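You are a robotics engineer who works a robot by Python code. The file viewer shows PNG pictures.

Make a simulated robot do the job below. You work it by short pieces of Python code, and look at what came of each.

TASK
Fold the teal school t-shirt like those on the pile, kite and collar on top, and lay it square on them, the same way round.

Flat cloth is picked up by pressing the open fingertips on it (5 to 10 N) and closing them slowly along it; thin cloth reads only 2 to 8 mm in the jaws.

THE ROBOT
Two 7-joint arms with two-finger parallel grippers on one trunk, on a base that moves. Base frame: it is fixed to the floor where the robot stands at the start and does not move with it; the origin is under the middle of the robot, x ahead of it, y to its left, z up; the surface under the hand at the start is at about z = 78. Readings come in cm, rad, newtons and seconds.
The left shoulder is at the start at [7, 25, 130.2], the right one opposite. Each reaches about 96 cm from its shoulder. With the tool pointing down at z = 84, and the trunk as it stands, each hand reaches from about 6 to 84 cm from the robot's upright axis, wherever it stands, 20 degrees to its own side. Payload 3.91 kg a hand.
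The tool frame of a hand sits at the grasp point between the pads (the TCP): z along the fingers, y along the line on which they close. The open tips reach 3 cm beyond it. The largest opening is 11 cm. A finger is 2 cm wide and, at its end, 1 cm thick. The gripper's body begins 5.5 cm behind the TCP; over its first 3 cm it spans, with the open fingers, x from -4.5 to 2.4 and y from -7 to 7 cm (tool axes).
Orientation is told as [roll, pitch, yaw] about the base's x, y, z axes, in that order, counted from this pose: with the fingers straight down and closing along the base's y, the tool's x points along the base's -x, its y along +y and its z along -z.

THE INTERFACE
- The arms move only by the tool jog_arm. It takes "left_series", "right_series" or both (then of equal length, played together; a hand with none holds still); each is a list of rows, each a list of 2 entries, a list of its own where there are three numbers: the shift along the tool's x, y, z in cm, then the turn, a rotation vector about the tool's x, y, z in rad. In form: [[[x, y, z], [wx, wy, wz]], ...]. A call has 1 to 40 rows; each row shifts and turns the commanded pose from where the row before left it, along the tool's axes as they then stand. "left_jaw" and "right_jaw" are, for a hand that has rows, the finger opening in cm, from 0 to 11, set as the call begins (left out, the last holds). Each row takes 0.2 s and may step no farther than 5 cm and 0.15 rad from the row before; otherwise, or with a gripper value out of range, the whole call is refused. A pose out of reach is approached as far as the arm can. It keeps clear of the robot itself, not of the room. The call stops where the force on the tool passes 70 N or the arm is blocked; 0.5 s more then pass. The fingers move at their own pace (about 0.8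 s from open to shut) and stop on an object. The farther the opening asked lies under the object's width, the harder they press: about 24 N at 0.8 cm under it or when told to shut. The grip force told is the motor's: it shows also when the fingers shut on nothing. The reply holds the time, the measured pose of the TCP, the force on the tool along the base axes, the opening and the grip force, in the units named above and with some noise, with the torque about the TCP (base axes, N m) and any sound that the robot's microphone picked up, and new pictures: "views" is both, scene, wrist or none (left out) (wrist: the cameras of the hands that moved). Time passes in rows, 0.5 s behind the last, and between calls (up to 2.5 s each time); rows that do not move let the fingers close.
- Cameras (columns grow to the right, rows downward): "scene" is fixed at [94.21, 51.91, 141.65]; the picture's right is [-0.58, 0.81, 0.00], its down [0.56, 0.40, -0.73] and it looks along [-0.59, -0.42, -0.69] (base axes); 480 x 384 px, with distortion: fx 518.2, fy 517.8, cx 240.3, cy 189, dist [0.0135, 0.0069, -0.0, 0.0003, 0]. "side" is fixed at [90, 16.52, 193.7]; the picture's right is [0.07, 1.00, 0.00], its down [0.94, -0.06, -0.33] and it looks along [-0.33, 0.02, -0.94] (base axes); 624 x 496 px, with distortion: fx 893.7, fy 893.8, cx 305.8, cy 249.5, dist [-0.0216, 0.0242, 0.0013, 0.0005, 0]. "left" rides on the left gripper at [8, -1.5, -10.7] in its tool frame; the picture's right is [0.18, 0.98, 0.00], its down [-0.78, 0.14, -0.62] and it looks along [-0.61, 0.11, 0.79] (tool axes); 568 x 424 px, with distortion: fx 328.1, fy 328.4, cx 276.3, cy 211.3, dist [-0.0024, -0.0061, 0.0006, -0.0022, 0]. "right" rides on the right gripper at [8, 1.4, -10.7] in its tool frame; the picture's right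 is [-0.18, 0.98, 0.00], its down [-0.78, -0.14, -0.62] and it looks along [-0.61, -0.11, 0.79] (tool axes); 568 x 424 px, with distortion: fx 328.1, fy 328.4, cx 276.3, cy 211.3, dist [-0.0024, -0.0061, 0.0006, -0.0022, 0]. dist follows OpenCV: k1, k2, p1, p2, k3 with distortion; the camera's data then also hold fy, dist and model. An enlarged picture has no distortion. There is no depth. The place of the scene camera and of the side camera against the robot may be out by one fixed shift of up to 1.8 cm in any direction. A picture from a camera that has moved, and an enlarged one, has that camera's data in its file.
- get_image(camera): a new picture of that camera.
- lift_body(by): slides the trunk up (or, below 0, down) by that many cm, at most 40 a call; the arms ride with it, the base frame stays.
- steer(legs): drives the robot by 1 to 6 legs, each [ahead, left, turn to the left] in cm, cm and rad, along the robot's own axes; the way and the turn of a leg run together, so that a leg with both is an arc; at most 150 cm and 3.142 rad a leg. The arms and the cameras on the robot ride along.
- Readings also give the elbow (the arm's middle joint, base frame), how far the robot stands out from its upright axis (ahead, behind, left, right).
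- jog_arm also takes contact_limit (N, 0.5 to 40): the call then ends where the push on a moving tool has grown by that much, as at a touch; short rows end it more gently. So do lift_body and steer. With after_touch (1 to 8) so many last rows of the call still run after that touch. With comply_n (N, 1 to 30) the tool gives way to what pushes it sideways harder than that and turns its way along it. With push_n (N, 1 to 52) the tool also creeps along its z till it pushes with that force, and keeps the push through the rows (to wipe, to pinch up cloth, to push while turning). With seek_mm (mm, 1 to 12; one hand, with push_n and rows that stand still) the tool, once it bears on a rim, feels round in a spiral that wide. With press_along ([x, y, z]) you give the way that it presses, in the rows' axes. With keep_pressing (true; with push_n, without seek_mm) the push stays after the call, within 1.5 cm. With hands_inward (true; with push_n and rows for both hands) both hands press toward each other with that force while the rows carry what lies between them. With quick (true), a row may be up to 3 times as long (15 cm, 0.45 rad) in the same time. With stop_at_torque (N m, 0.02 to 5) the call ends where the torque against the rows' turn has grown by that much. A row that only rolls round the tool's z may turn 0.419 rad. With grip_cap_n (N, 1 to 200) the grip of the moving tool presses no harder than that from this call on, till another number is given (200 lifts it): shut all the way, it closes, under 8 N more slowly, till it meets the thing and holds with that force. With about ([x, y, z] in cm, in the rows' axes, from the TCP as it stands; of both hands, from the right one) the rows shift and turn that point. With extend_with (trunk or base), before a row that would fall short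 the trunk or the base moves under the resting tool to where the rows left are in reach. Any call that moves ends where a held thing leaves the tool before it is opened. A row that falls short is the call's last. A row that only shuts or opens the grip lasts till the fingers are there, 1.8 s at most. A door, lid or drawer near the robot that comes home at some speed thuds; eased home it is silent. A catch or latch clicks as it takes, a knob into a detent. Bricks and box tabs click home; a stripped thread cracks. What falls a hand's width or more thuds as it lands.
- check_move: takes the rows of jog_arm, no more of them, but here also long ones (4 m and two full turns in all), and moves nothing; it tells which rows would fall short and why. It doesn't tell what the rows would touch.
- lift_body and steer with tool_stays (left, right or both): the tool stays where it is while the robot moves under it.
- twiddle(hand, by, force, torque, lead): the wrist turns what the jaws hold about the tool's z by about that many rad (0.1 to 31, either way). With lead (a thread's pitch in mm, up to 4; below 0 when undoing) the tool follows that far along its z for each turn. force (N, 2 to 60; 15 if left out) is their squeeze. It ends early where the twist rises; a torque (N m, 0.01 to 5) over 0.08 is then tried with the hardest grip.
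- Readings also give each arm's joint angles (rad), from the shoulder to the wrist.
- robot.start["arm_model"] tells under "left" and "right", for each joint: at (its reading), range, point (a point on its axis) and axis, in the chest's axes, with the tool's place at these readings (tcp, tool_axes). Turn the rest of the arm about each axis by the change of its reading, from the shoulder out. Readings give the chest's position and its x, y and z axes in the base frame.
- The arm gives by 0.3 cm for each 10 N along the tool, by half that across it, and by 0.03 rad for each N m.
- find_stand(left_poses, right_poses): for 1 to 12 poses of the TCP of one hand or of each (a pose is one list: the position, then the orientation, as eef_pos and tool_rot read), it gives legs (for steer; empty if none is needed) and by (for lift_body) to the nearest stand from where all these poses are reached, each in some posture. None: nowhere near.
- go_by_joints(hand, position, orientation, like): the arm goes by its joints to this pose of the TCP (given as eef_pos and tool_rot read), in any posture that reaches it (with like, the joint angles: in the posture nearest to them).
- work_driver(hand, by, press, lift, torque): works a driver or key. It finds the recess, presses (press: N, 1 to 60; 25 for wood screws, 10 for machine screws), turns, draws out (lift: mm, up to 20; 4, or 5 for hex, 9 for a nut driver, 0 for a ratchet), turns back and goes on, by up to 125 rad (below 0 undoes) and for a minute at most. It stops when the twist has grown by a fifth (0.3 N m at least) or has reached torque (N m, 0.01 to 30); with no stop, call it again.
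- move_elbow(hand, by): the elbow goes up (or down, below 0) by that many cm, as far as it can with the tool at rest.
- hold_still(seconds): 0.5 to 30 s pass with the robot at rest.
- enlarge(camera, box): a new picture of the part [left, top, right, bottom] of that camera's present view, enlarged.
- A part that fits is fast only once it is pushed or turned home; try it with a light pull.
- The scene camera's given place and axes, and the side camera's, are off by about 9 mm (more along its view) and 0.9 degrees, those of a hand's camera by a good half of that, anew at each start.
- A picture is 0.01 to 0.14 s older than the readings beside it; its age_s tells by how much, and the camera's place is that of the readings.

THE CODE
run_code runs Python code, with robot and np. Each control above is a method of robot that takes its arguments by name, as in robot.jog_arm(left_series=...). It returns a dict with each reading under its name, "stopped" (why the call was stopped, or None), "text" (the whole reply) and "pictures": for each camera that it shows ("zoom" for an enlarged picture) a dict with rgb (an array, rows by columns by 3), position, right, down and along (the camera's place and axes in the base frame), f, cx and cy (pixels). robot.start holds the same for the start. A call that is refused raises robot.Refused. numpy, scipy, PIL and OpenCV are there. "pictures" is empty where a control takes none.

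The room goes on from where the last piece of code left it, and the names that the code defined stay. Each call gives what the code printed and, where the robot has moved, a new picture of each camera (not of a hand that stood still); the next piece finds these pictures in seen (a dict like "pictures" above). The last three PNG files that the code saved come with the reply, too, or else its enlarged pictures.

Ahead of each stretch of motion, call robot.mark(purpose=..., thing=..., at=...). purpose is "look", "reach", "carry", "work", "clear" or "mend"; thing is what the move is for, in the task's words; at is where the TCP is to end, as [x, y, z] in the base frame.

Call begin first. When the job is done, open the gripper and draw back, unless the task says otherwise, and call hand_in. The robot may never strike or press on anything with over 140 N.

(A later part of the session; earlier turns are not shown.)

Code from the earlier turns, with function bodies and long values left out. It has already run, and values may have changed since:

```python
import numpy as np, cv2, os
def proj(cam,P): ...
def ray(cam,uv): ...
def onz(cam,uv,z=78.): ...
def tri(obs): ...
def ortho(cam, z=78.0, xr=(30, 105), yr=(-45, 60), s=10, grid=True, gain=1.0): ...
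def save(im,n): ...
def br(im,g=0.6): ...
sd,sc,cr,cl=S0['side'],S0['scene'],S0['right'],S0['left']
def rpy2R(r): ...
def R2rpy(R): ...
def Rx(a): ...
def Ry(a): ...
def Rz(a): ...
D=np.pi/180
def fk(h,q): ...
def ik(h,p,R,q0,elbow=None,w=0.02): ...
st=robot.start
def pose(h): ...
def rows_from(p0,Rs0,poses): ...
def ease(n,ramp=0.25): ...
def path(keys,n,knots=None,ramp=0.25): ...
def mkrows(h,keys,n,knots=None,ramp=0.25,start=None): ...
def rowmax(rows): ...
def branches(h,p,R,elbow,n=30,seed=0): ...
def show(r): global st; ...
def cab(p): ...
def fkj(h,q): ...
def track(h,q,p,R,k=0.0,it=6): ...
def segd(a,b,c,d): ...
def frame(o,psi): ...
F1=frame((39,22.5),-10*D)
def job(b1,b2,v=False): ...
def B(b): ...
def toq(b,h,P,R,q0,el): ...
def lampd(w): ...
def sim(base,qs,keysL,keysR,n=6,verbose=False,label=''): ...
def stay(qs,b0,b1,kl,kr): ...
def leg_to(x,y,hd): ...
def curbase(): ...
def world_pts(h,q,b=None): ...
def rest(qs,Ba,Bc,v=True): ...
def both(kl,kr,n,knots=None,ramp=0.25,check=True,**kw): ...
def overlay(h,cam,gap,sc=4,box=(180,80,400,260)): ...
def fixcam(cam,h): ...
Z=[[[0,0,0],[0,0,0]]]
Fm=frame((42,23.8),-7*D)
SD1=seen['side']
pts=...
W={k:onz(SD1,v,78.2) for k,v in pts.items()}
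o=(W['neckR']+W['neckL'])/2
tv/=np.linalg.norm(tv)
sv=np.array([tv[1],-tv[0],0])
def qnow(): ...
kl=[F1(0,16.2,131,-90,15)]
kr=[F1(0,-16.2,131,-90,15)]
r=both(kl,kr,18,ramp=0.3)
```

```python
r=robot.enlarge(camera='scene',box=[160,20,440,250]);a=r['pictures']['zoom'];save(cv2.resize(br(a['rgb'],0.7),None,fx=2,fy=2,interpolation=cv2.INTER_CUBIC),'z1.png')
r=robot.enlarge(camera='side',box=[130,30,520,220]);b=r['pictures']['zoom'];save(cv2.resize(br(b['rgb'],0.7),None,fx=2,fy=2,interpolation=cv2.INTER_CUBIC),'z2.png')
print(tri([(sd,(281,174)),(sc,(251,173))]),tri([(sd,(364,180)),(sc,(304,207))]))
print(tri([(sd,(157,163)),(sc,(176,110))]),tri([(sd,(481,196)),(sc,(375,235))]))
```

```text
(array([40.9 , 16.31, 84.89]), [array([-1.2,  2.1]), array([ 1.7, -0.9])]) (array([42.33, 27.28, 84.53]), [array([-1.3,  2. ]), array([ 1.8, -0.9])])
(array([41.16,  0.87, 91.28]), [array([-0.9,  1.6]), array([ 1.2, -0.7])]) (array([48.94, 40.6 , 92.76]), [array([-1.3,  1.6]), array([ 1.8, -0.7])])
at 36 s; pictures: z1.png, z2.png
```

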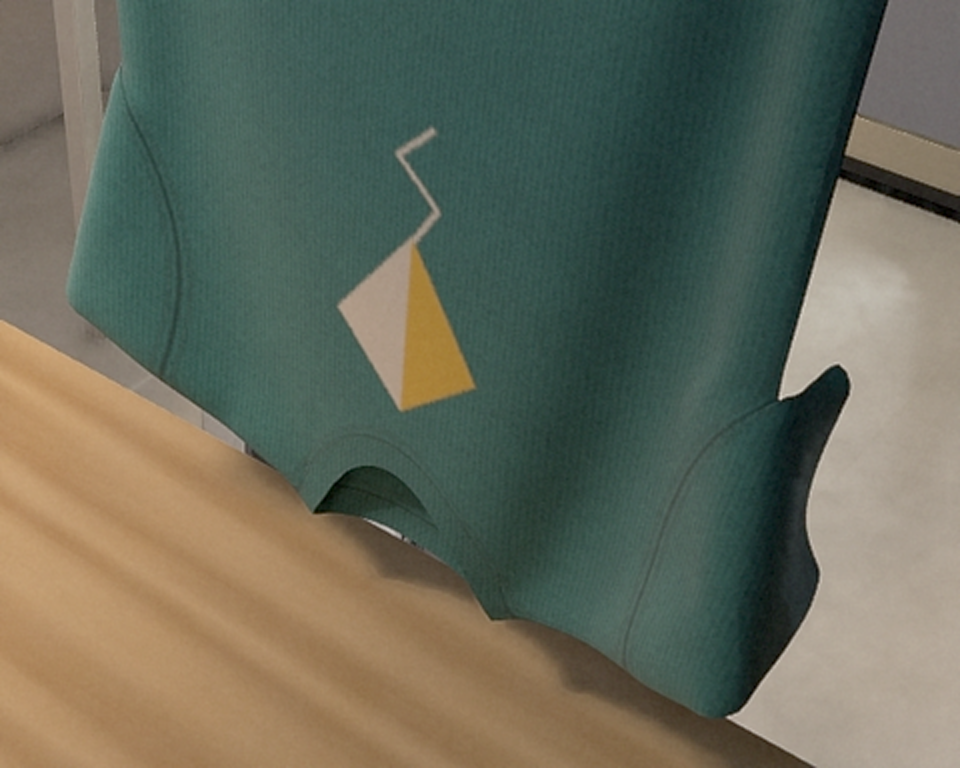

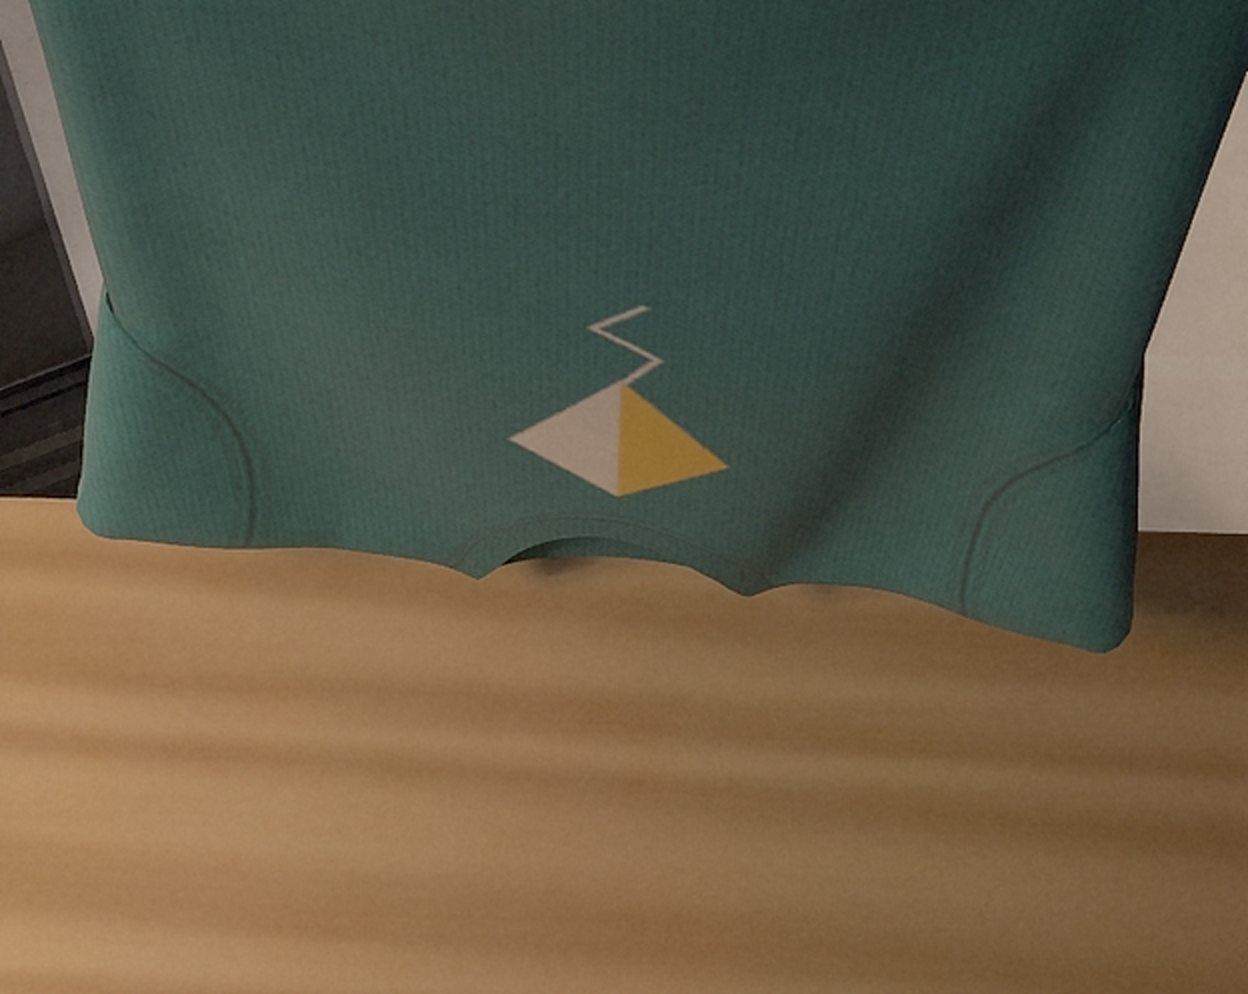

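```python
def tipf(F):
    def G(s,t,h,yaw=0,fwd=0,side=0):
        P,R=F(s,t,78+h,yaw,fwd,side);return (P-3*R[:,2],R)
    return G
T1=tipf(F1)
ks=[(1.5,46,15),(9,40,15),(22,28,15)]
kl=[T1(s,16.2,h,-90,f) for s,h,f in ks];kr=[T1(s,-16.2,h,-90,f) for s,h,f in ks]
sim(B(curbase()),qnow(),kl,kr,verbose=True,n=6)
robot.mark(purpose='work',thing='turn the teal t-shirt over: lay it on its front',at=list(kl[-1][0]))
r=both(kl,kr,19,ramp=0.25)
```

```text
L [ 2.13  1.17 -1.82  2.03  1.8  -1.47 -1.25] [  4.7   54.97 139.21]  R [ 2.05  0.13 -1.51  2.08 -1.25  1.65  0.9 ] [ 54.97 -21.61 148.87] lamp 17
    L [ 2.    1.   -1.87  1.9   1.72 -1.31 -1.23] [ 11.72  54.04 139.32]  R [ 1.94  0.26 -1.65  2.09 -1.43  1.6   0.77] [ 57.91 -25.74 144.31] lamp 18
    L [ 1.75  0.69 -1.92  1.54  1.64 -1.09 -1.27] [ 24.49  49.55 135.33]  R [ 1.75  0.41 -1.86  1.94 -1.72  1.44  0.5 ] [ 60.35 -31.25 136.43] lamp 20
    {'errL': 0.0, 'errR': 0.0, 'cab': 3.0, 'arm': 32.4, 'lamp': 17.3, 'low': 48.3}
[(np.float64(2.19), np.float64(0.002)), (np.float64(2.23), np.float64(0.002))]
t 41.2 stopped None
left [ 62.85  34.69 109.07] [ 15.41   0.11 -99.98] F [0.0, -0.7, -0.6] gap 0.4 24.1 elb [24.2, 49.81, 135.51] cab 6.3 q [1.761, 0.707, -1.916, 1.567, 1.627, -1.094, -1.248]
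right [ 57.16   2.94 108.91] [ 15.18   0.29 -99.81] F [0.0, 0.2, -0.1] gap 0.4 24.1 elb [60.29, -31.48, 136.5] cab 84.0 q [1.756, 0.41, -1.848, 1.957, -1.731, 1.44, 0.513]
base [5.47, -9.58, 0.358] chest [6.02, -9.66, 130.13]
  > left joints allow a turn about the tool's z of: [1.745, -4.189]
  > right joints allow a turn about the tool's z of: [2.618, -3.491]
  > stops so far: 1
at 41 s; pictures: scene, right, left, side
```

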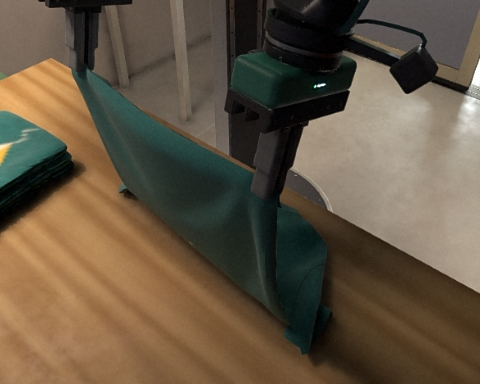

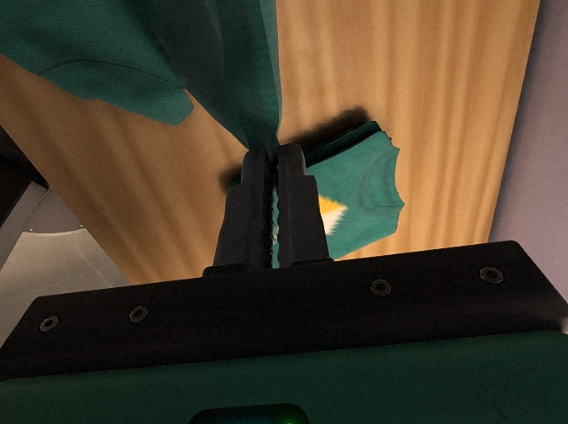

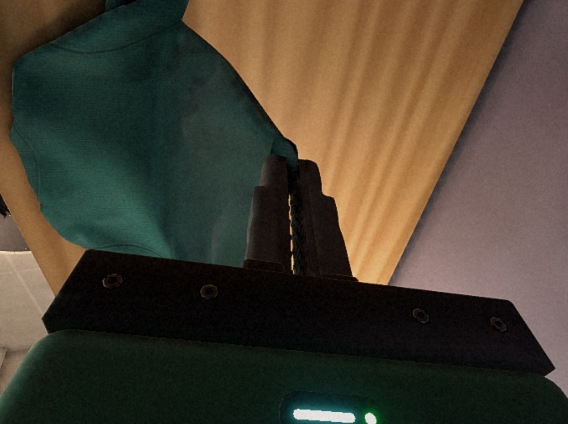

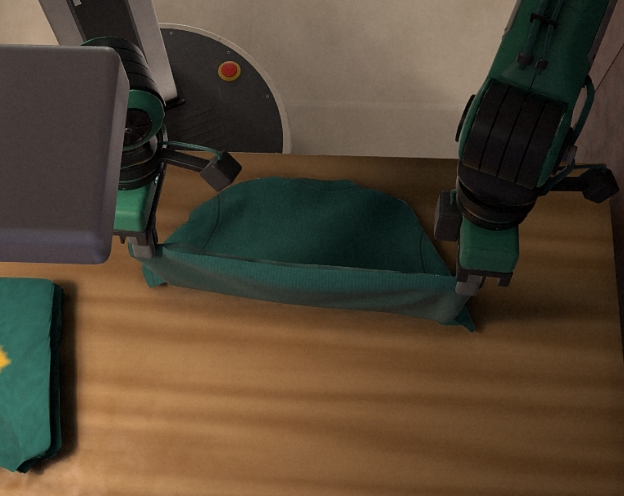

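```python
def zoom(cam,box,name,g=0.65,k=2):
    r=robot.enlarge(camera=cam,box=box);a=r['pictures']['zoom'];save(cv2.resize(br(a['rgb'],g),None,fx=k,fy=k,interpolation=cv2.INTER_CUBIC),name);return a
zoom('side',[120,150,500,350],'z1.png');zoom('left',[0,0,300,270],'z2.png');zoom('right',[0,0,300,200],'z3.png')
```

```text
at 41 s; pictures: z1.png, z2.png, z3.png
```

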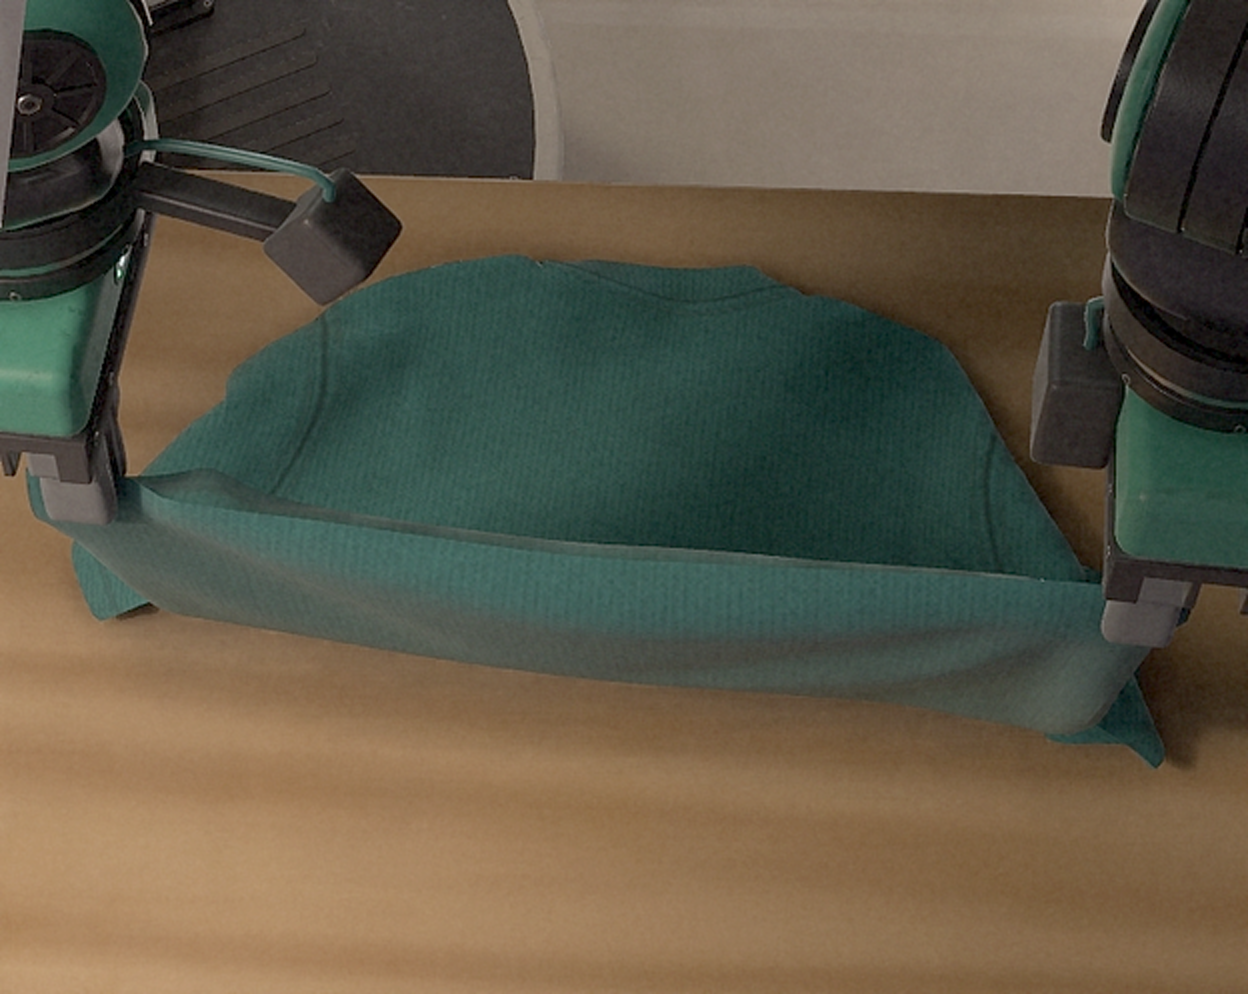

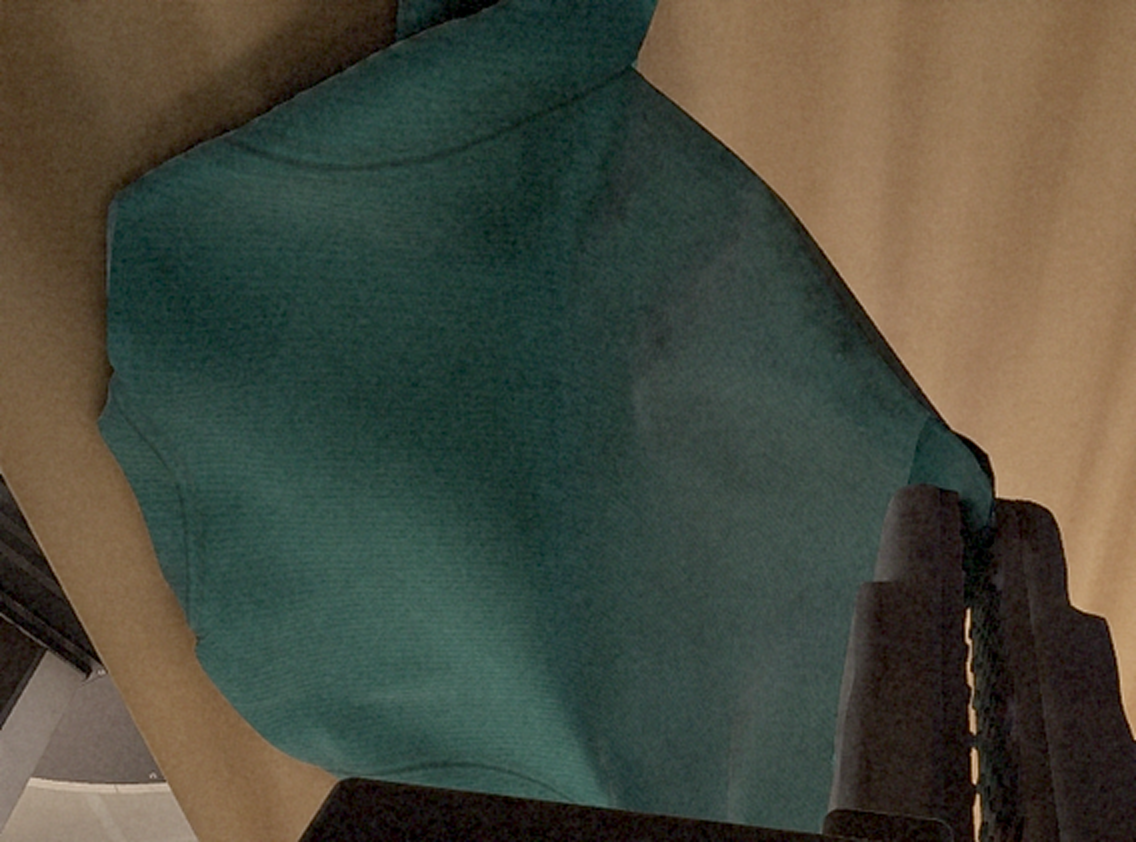

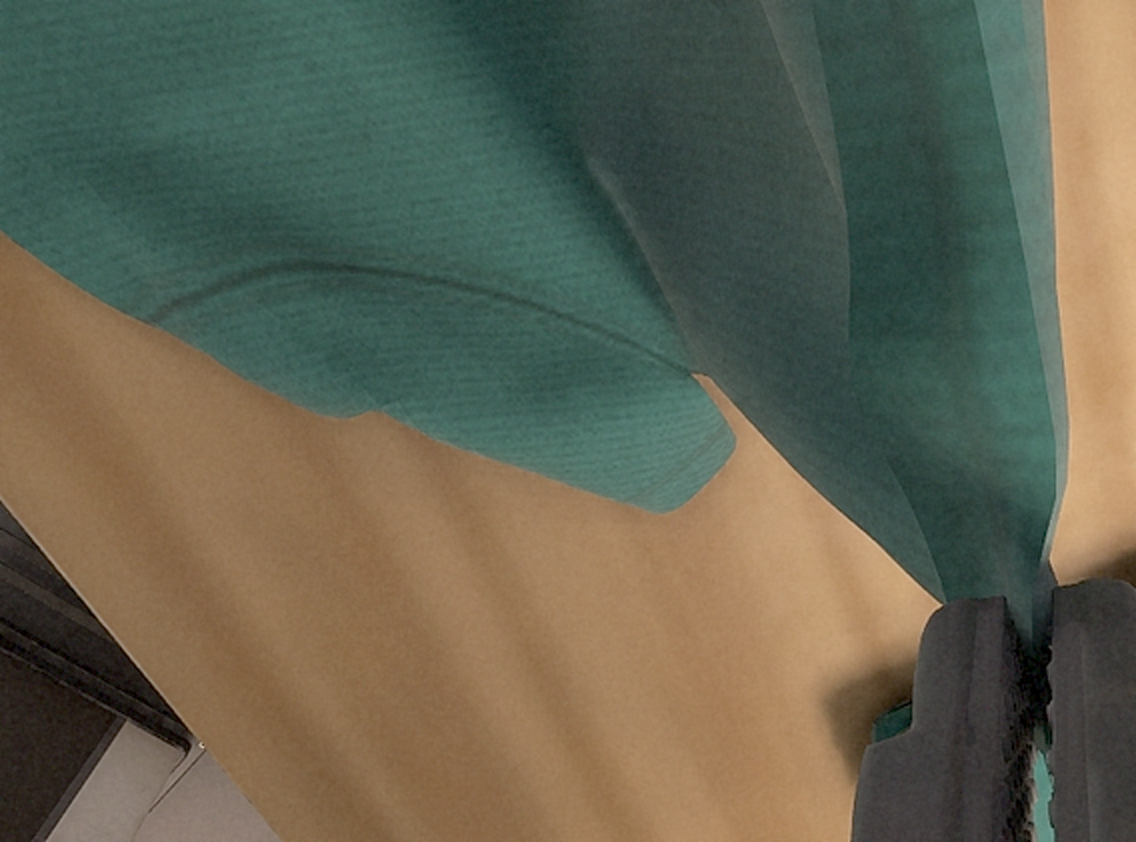

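```python
F2=frame((38.8,22.5),-7*D);T2=tipf(F2)
ks=[(T1,7,42,10),(T2,-4,48,5),(T2,-10.5,45,0),(T2,-11,32,0)]
kl=[T(s,16.2,h,-90,f) for T,s,h,f in ks];kr=[T(s,-16.2,h,-90,f) for T,s,h,f in ks]
sim(B(curbase()),qnow(),kl,kr,verbose=True,n=6)
print(kl[-1][0],kr[-1][0])
robot.mark(purpose='mend',thing='shoulders of the teal t-shirt tucked under: hang them off the table edge',at=list(kl[-1][0]))
r=both(kl,kr,30,ramp=0.2)
```

```text
L [ 2.04  1.   -1.87  1.89  1.79 -1.43 -1.25] [ 11.49  53.79 140.33]  R [ 1.94  0.26 -1.58  2.07 -1.34  1.6   0.76] [ 58.   -25.87 144.49] lamp 19
    L [ 2.23  1.22 -1.83  2.06  1.91 -1.7  -1.2 ] [  2.35  54.85 139.42]  R [ 2.03  0.11 -1.41  2.06 -1.12  1.6   0.88] [ 55.19 -20.87 148.32] lamp 18
    L [ 2.24  1.36 -1.85  2.19  1.9  -1.79 -1.2 ] [ -2.28  55.07 136.2 ]  R [ 2.    0.01 -1.41  2.1  -1.12  1.49  1.02] [ 54.23 -16.66 147.25] lamp 18
    L [ 2.04  1.43 -2.02  2.28  1.63 -1.55 -1.22] [ -3.92  55.17 132.81]  R [ 1.86 -0.07 -1.67  2.19 -1.4   1.31  1.13] [ 55.05 -13.14 141.29] lamp 20
    {'errL': 0.0, 'errR': 0.0, 'cab': 3.3, 'arm': 23.9, 'lamp': 18.2, 'low': 50.9}
[ 29.86  39.92 113.  ] [ 25.91   7.76 113.  ]
[(np.float64(2.55), np.float64(0.026)), (np.float64(2.48), np.float64(0.026))]
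t 48.0 stopped None
left [ 29.87  39.98 112.99] [  0.    -0.17 -97.23] F [0.0, -0.9, -0.6] gap 0.4 23.8 elb [-3.99, 55.21, 132.39] cab 3.7 q [1.993, 1.442, -1.953, 2.293, 1.635, -1.562, -1.21]
right [ 25.89   7.93 113.1 ] [  0.11  -0.23 -97.12] F [0.0, 0.1, -0.3] gap 0.4 24.3 elb [54.71, -13.21, 141.89] cab 66.3 q [1.876, -0.072, -1.674, 2.19, -1.389, 1.299, 1.127]
base [5.47, -9.58, 0.358] chest [5.76, -9.59, 130.14]
  > left joints allow a turn about the tool's z of: [1.745, -4.189]
  > right joints allow a turn about the tool's z of: [2.269, -1.745]
  > stops so far: 1
at 48 s; pictures: scene, right, left, side
```

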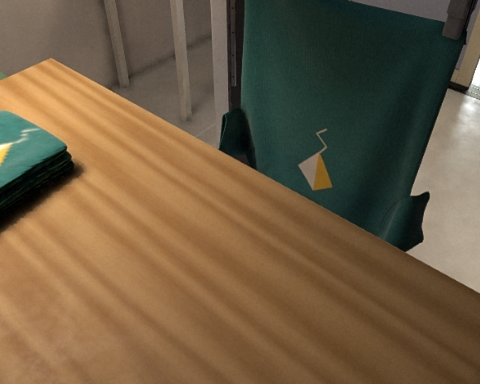

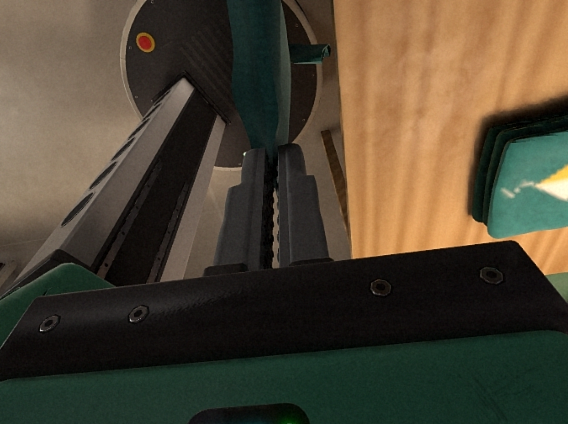

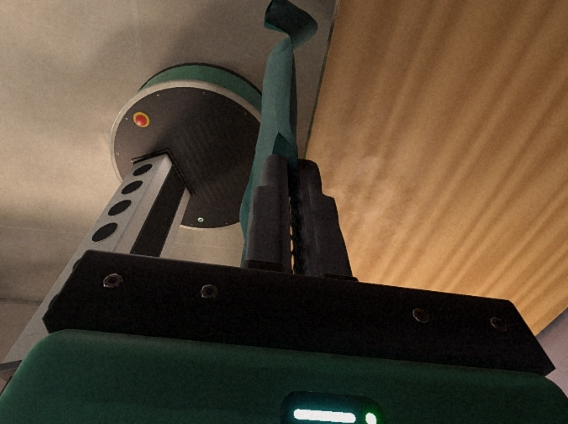

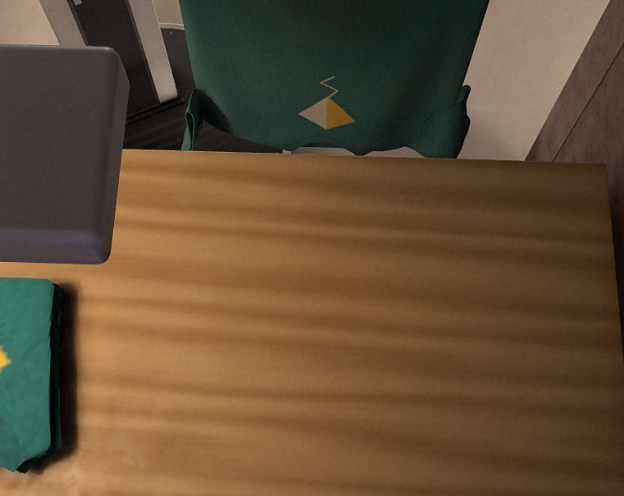

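```python
zoom('side',[150,40,500,190],'z1.png');zoom('right',[200,0,380,130],'z2.png');zoom('scene',[190,70,450,270],'z3.png')
```

```text
at 50 s; pictures: z1.png, z2.png, z3.png
```

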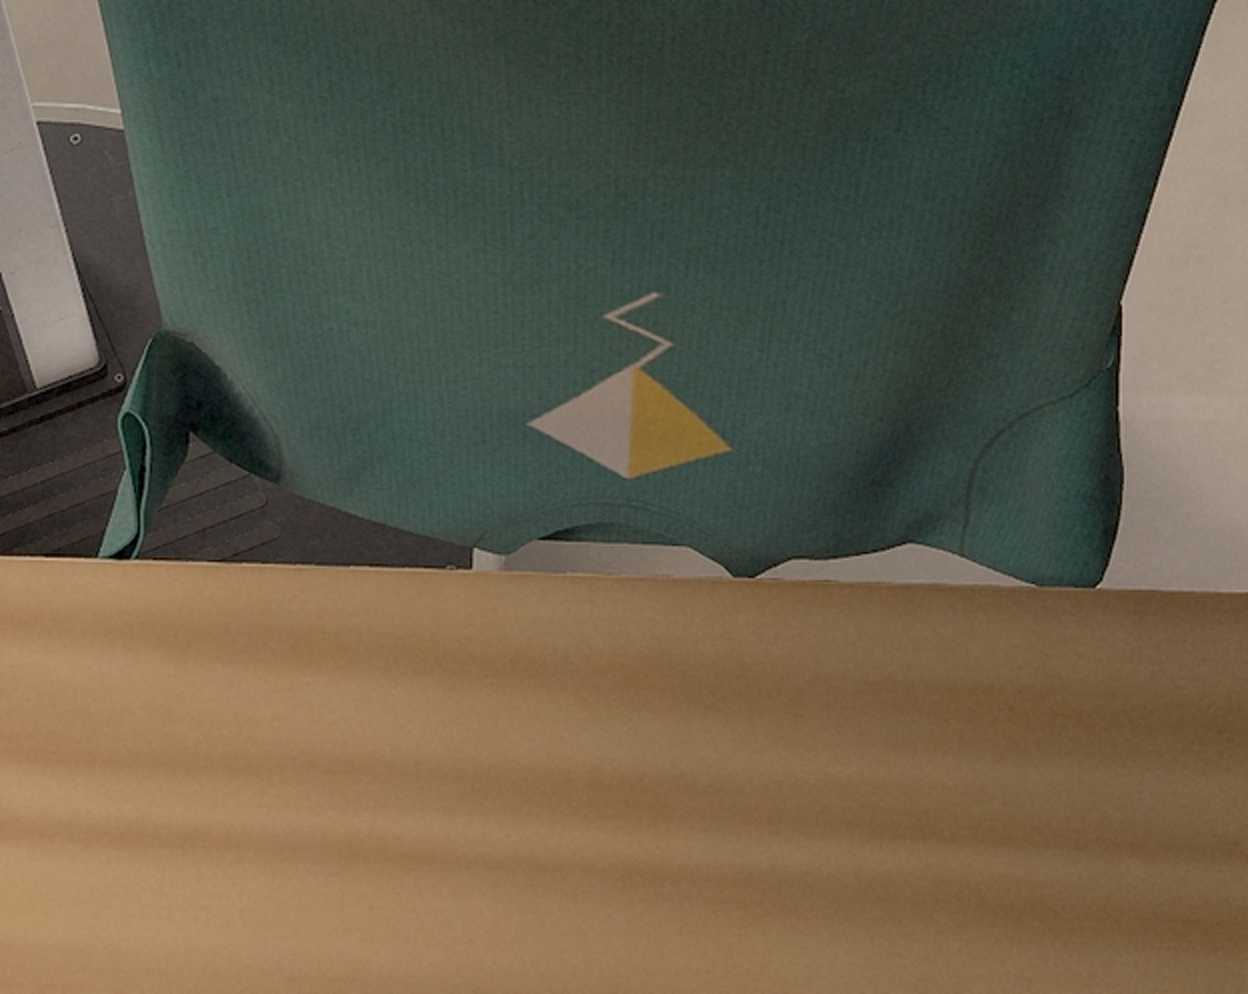

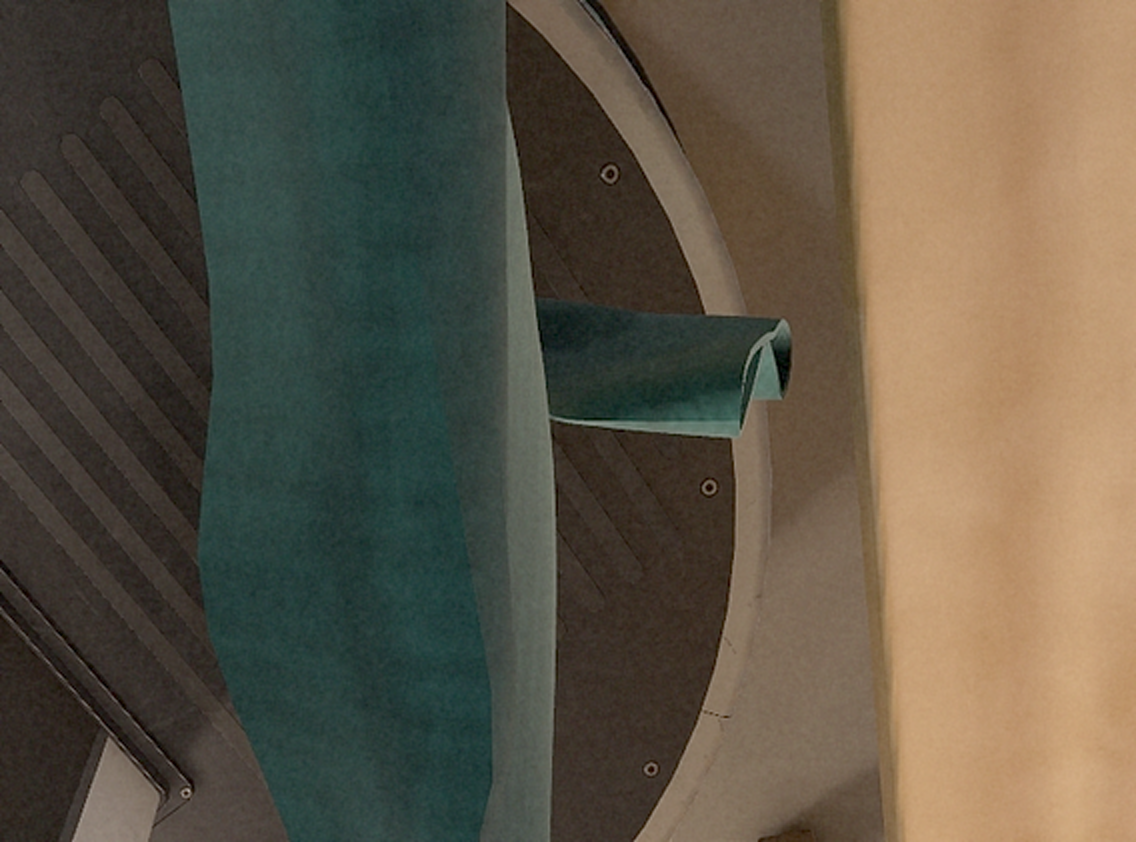

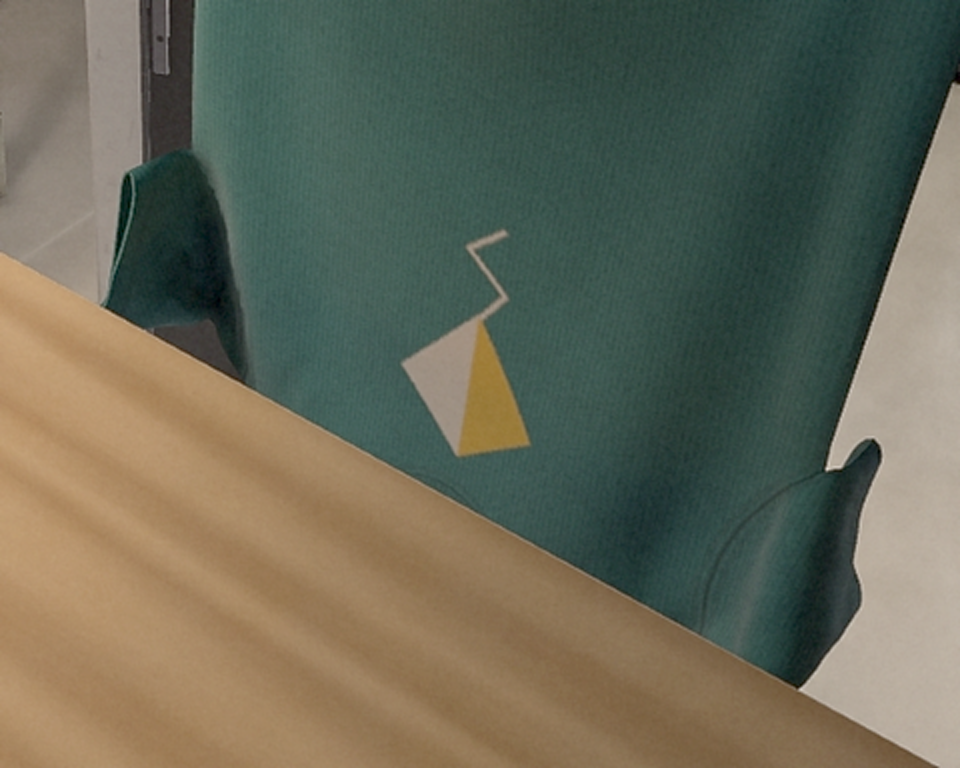

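```python
ks=[(-10,-4,32,0),(-7.5,-3,32,0),(-3.5,2,32,0),(3,3,31.5,0)]
kl=[T2(s,t+16.2,h,-90,f) for s,t,h,f in ks];kr=[T2(s,t-16.2,h,-90,f) for s,t,h,f in ks]
sim(B(curbase()),qnow(),kl,kr,verbose=False,n=6)
robot.mark(purpose='work',thing='turn the teal t-shirt over: draw it over the table edge',at=list(kl[-1][0]))
r=both(kl,kr,15,ramp=0.2)
```

```text
{'errL': 0.0, 'errR': 0.0, 'cab': 2.3, 'arm': 24.1, 'lamp': 22.5, 'low': 52.7}
[(np.float64(1.77), np.float64(0.002)), (np.float64(1.78), np.float64(0.002))]
t 53.8 stopped None
left [ 44.09  41.31 112.53] [  0.29   0.   -96.72] F [-0.3, -0.4, -0.6] gap 0.4 23.8 elb [9.69, 54.91, 137.2] cab 2.6 q [1.955, 1.075, -2.011, 1.923, 1.7, -1.412, -1.243]
right [ 40.22   9.07 112.47] [ -0.11   0.11 -97.  ] F [-0.1, 0.3, -0.4] gap 0.4 24.0 elb [58.6, -22.21, 139.89] cab 74.9 q [1.826, 0.173, -1.756, 2.033, -1.408, 1.333, 0.724]
base [5.47, -9.58, 0.358] chest [5.89, -9.57, 130.23]
  > left joints allow a turn about the tool's z of: [1.745, -4.189]
  > right joints allow a turn about the tool's z of: [2.967, -3.665]
  > stops so far: 1
at 54 s; pictures: scene, right, left, side
```

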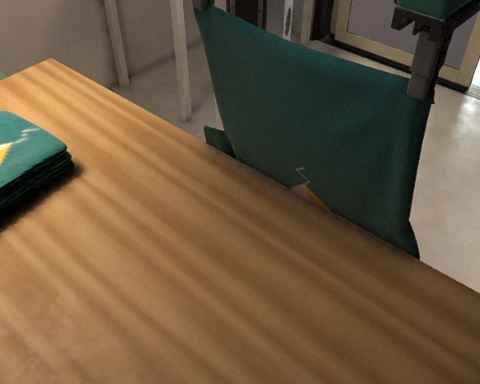

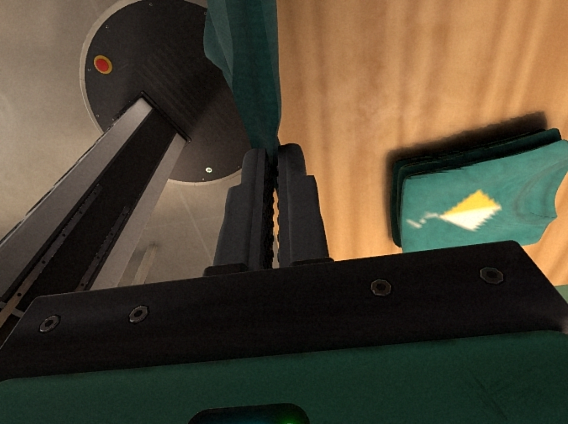

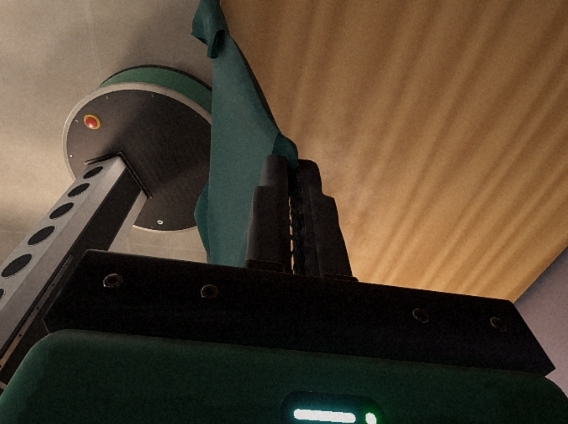

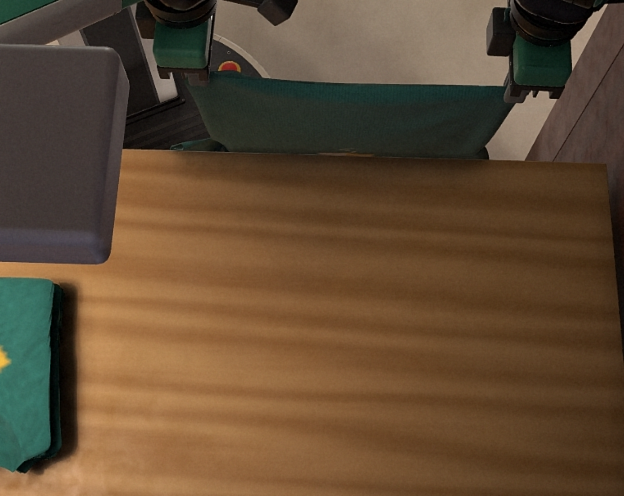

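```python
F3=frame((39,25.7),-10*D);T3=tipf(F3)
ks=[(12,26,6),(22,22,12),(31,17.5,15)]
kl=[T3(s,16.2,h,-90,f) for s,h,f in ks];kr=[T3(s,-16.2,h,-90,f) for s,h,f in ks]
sim(B(curbase()),qnow(),kl,kr,verbose=True,n=6)
robot.mark(purpose='work',thing='turn the teal t-shirt over: draw it over the table edge',at=list(kl[-1][0]))
r=both(kl,kr,19,ramp=0.2)
```

```text
L [ 1.79  0.87 -2.    1.7   1.66 -1.2  -1.31] [ 18.    52.85 135.6 ]  R [ 1.77  0.23 -1.9   1.96 -1.57  1.3   0.66] [ 59.61 -24.2  137.68] lamp 23
    L [ 1.67  0.67 -1.96  1.43  1.65 -1.05 -1.36] [ 25.33  49.33 132.78]  R [ 1.74  0.3  -2.    1.82 -1.7   1.26  0.51] [ 60.24 -26.69 135.96] lamp 25
    L [ 1.53  0.45 -1.92  1.07  1.7  -0.98 -1.5 ] [ 32.16  43.68 128.45]  R [ 1.67  0.33 -2.07  1.63 -1.77  1.18  0.34] [ 60.65 -27.86 133.16] lamp 26
    {'errL': 0.0, 'errR': 0.0, 'cab': 2.7, 'arm': 32.4, 'lamp': 23.1, 'low': 41.4}
[(np.float64(1.93), np.float64(0.02)), (np.float64(1.85), np.float64(0.023))]
t 58.3 stopped None
left [71.56 36.28 98.27] [  14.67   -0.23 -100.1 ] F [-0.1, -0.6, -0.3] gap 0.4 24.2 elb [31.89, 44.09, 128.7] cab 11.3 q [1.55, 0.471, -1.92, 1.108, 1.695, -0.983, -1.477]
right [65.94  4.35 98.38] [ 14.78  -0.06 -99.81] F [-0.3, 0.1, -0.3] gap 0.4 24.4 elb [60.6, -28.51, 133.1] cab 81.0 q [1.67, 0.335, -2.051, 1.649, -1.778, 1.192, 0.342]
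base [5.47, -9.58, 0.358] chest [6.09, -9.65, 130.13]
  > left joints allow a turn about the tool's z of: [1.396, -4.538]
  > right joints allow a turn about the tool's z of: [2.793, -3.316]
  > stops so far: 1
at 58 s; pictures: scene, right, left, side
```

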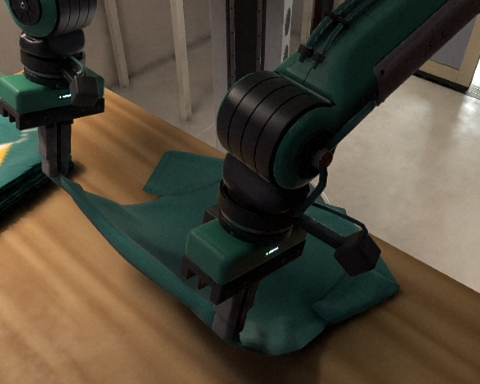

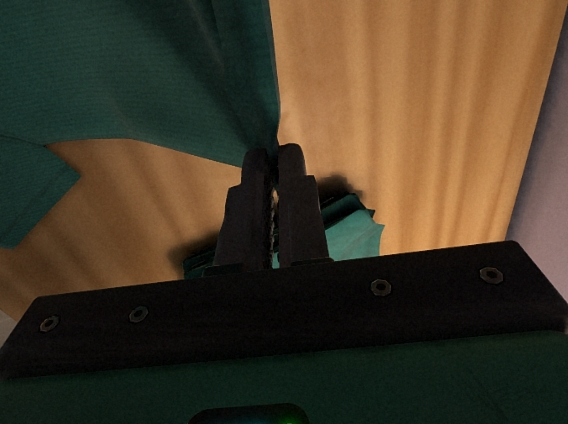

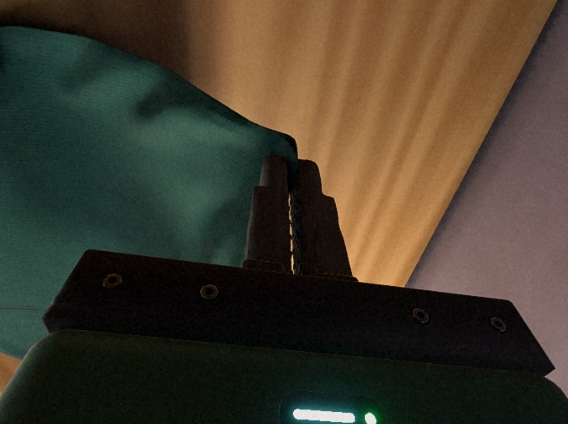

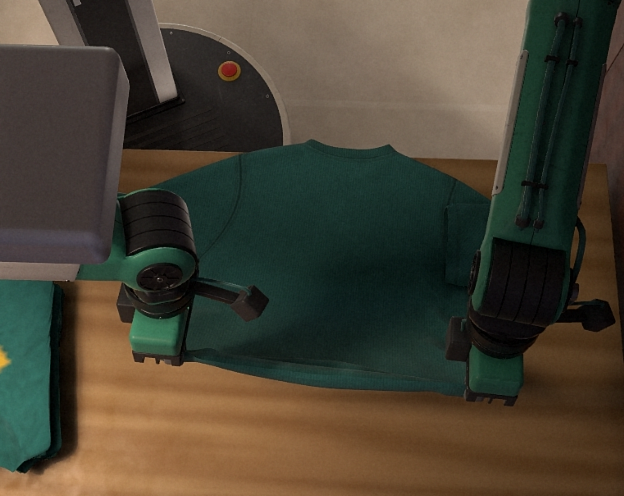

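```python
Bb=(20,-10,22,130)
lg=leg_to(*Bb[:3]);print(lg)
robot.mark(purpose='work',thing='turn the teal t-shirt over: step in to reach',at=list(pose('left')[0]))
r=robot.steer(legs=[lg],tool_stays='both');show(r)
ks=[(38,10,14),(44,2.0,8)]
kl=[T3(s,16.3,h,-90,f) for s,h,f in ks];kr=[T3(s,-16.3,h,-90,f) for s,h,f in ks]
sim(B(curbase()),qnow(),kl,kr,verbose=True,n=6)
robot.mark(purpose='work',thing='turn the teal t-shirt over: lay the hem down',at=list(kl[-1][0]))
r=both(kl,kr,13,ramp=0.3)
```

```text
[13.38963963912203, -5.659216252361011, 0.025972435438752495]
t 62.2 stopped None
left [71.49 36.37 98.28] [ 14.67  -0.11 -99.92] F [-0.3, -0.5, -0.3] gap 0.4 23.9 elb [35.3, 51.2, 131.22] cab 3.8 q [1.627, 0.771, -2.002, 1.651, 1.48, -0.932, -1.206]
right [65.88  4.44 98.45] [  14.9     0.11 -100.21] F [-0.2, 0.1, -0.1] gap 0.4 24.5 elb [75.29, -24.7, 133.71] cab 75.8 q [1.681, 0.265, -2.058, 1.979, -1.869, 1.281, 0.773]
base [20.44, -10.38, 0.382] chest [20.49, -10.04, 130.3]
  > stops so far: 1
    L [ 1.46  0.55 -1.98  1.29  1.55 -0.86 -1.34] [ 42.51  46.24 126.01]  R [ 1.56  0.31 -2.14  1.76 -1.94  1.14  0.59] [ 75.71 -26.46 129.14] lamp 25
    L [ 1.28  0.24 -1.92  0.72  1.71 -0.95 -1.63] [ 49.23  36.58 118.71]  R [ 1.42  0.33 -2.15  1.47 -1.83  0.98  0.3 ] [ 75.26 -27.29 123.72] lamp 30
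    {'errL': 0.0, 'errR': 0.0, 'cab': 4.3, 'arm': 32.4, 'lamp': 25.3, 'low': 31.7}
[(np.float64(2.0), np.float64(0.021)), (np.float64(2.01), np.float64(0.021))]
t 65.4 stopped None
left [84.78 34.07 82.9 ] [  8.31   0.   -99.98] F [-0.4, -0.2, -0.2] gap 0.4 23.9 elb [48.8, 37.39, 118.99] cab 16.3 q [1.292, 0.267, -1.908, 0.778, 1.672, -0.942, -1.593]
right [79.11  2.01 82.92] [  8.19   0.   -99.98] F [-0.4, 0.0, 0.0] gap 0.4 23.5 elb [75.2, -27.61, 123.81] cab 78.7 q [1.426, 0.333, -2.142, 1.487, -1.852, 0.984, 0.312]
base [20.43, -10.38, 0.382] chest [20.64, -10.12, 130.36]
  > left joints allow a turn about the tool's z of: [1.396, -4.712]
  > right joints allow a turn about the tool's z of: [2.793, -3.316]
  > stops so far: 1
at 65 s; pictures: scene, right, left, side
```

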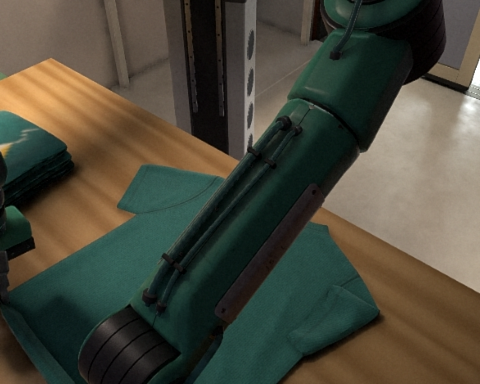

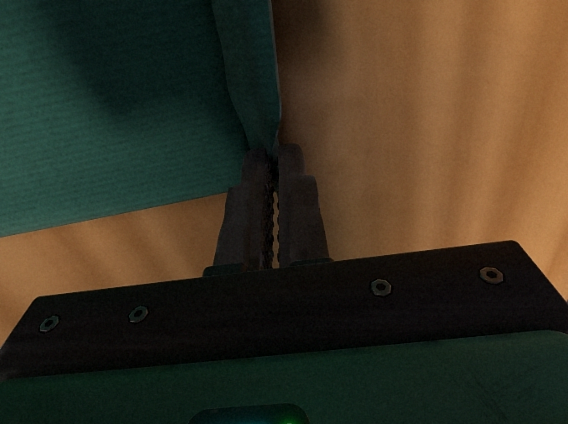

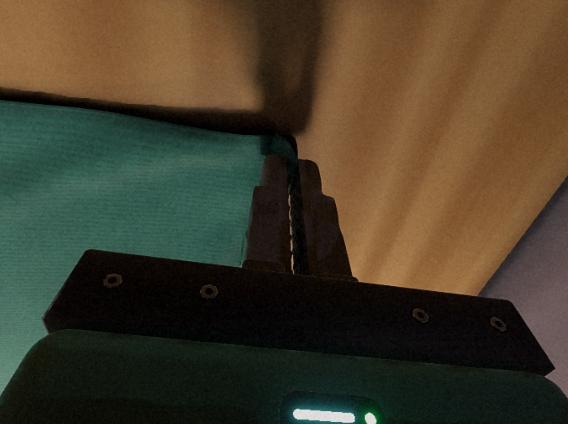

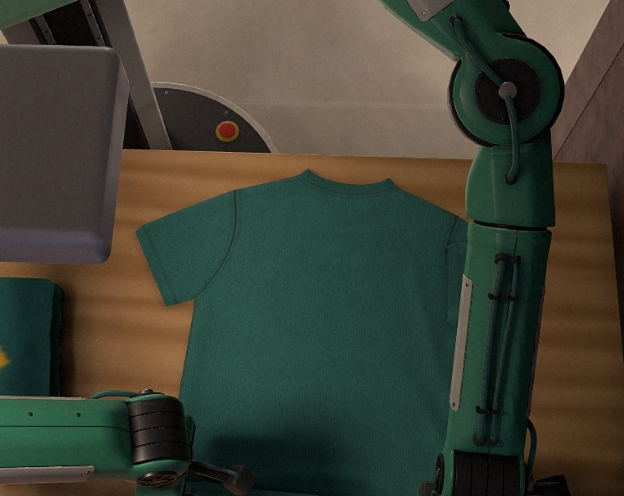

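```python
def sym(T,ks,t,yaw=-90): return [T(s,t,h,yaw,f) for s,h,f in ks],[T(s,-t,h,yaw,f) for s,h,f in ks]
kl,kr=sym(T3,[(44.7,0.9,8)],16.3)
r=both(kl,kr,2,check=False)
kl,kr=sym(T3,[(47.5,0.9,12),(50.5,1.2,18),(52,4,22)],16.3)
robot.mark(purpose='clear',thing='hem of the teal t-shirt',at=list(kl[-1][0]))
r=both(kl,kr,8,ramp=0.2,left_jaw=4,right_jaw=4)
```

```text
[(np.float64(0.61), np.float64(0.003)), (np.float64(0.62), np.float64(0.002))]
t 66.3 stopped None
left [85.46 34.11 81.87] [  7.79   0.11 -99.98] F [-0.5, -0.9, 0.0] gap 0.4 24.2 elb [49.5, 35.7, 117.8] cab 17.9 q [1.262, 0.22, -1.89, 0.679, 1.686, -0.955, -1.648]
right [79.87  2.   81.9 ] [  7.68   0.11 -99.98] F [-0.4, 0.3, 0.7] gap 0.42 23.2 elb [75.1, -27.5, 122.99] cab 78.6 q [1.405, 0.33, -2.138, 1.445, -1.841, 0.967, 0.276]
base [20.43, -10.38, 0.382] chest [20.63, -10.15, 130.36]
  > left joints allow a turn about the tool's z of: [1.222, -4.712]
  > right joints allow a turn about the tool's z of: [2.793, -3.316]
  > stops so far: 1
[(np.float64(1.39), np.float64(0.046)), (np.float64(1.38), np.float64(0.046))]
t 69.1 stopped None
left [91.94 32.88 84.77] [  22.     -0.11 -100.1 ] F [0.1, -0.6, 0.1] gap 4.0 0.1 elb [50.59, 33.8, 118.0] cab 19.7 q [1.265, 0.166, -1.843, 0.579, 1.738, -0.759, -1.735]
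right [86.3   0.77 84.75] [ 21.72  -0.11 -99.92] F [-0.2, 0.0, 0.1] gap 4.03 0.0 elb [75.39, -26.99, 125.81] cab 78.1 q [1.48, 0.318, -2.21, 1.431, -2.026, 0.998, 0.394]
base [20.43, -10.38, 0.382] chest [20.67, -10.12, 130.38]
  > left joints allow a turn about the tool's z of: [1.222, -4.712]
  > right joints allow a turn about the tool's z of: [3.316, -3.491]
  > stops so far: 1
at 69 s; pictures: scene, right, left, side
```

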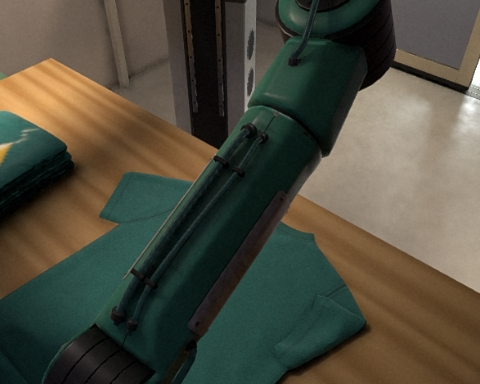

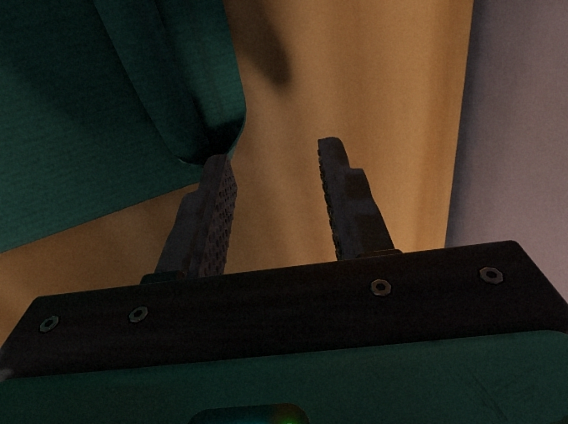

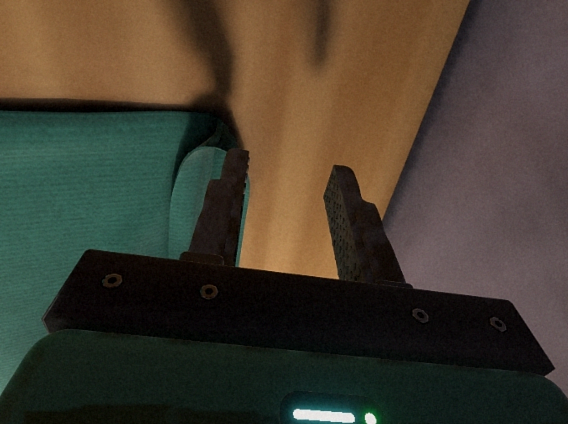

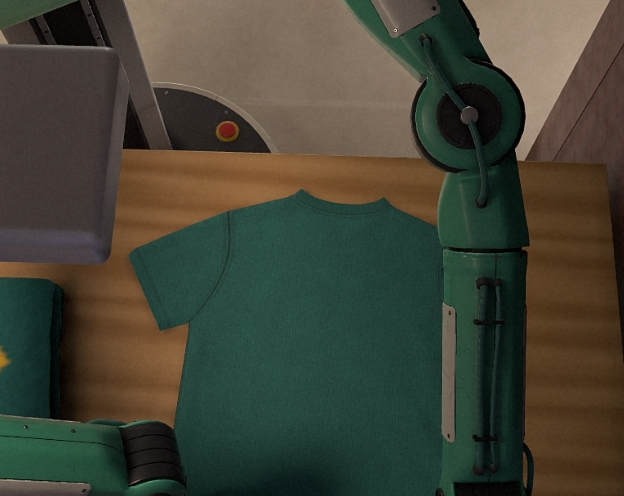

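```python
WL,WR=fixcam(seen['left'],'left'),fixcam(seen['right'],'right')
print('wall foot',onz(WL,(470,2)),onz(WL,(385,222)),onz(WR,(474,2)),onz(WR,(446,245)))
zoom('left',[100,60,340,280],'z1.png',0.5);zoom('right',[60,0,320,220],'z2.png',0.5)
a=ortho(WL,z=78.5,xr=(70,102),yr=(-8,42),s=20,gain=1.8);b=ortho(WR,z=78.5,xr=(70,102),yr=(-8,42),s=20,gain=2.2)
a[:,:500]=b[:,:500];save(a,'z3.png')
```

```text
wall foot [105.6   38.68  78.  ] [104.56  22.08  78.  ] [103.17   1.43  78.  ] [100.88 -19.8   78.  ]
code2:34: RuntimeWarning: overflow encountered in cast
  uv=proj(cam,np.stack([X,Y,np.full_like(X,z)],-1)).astype(np.float32)
at 69 s; pictures: z1.png, z2.png, z3.png
```

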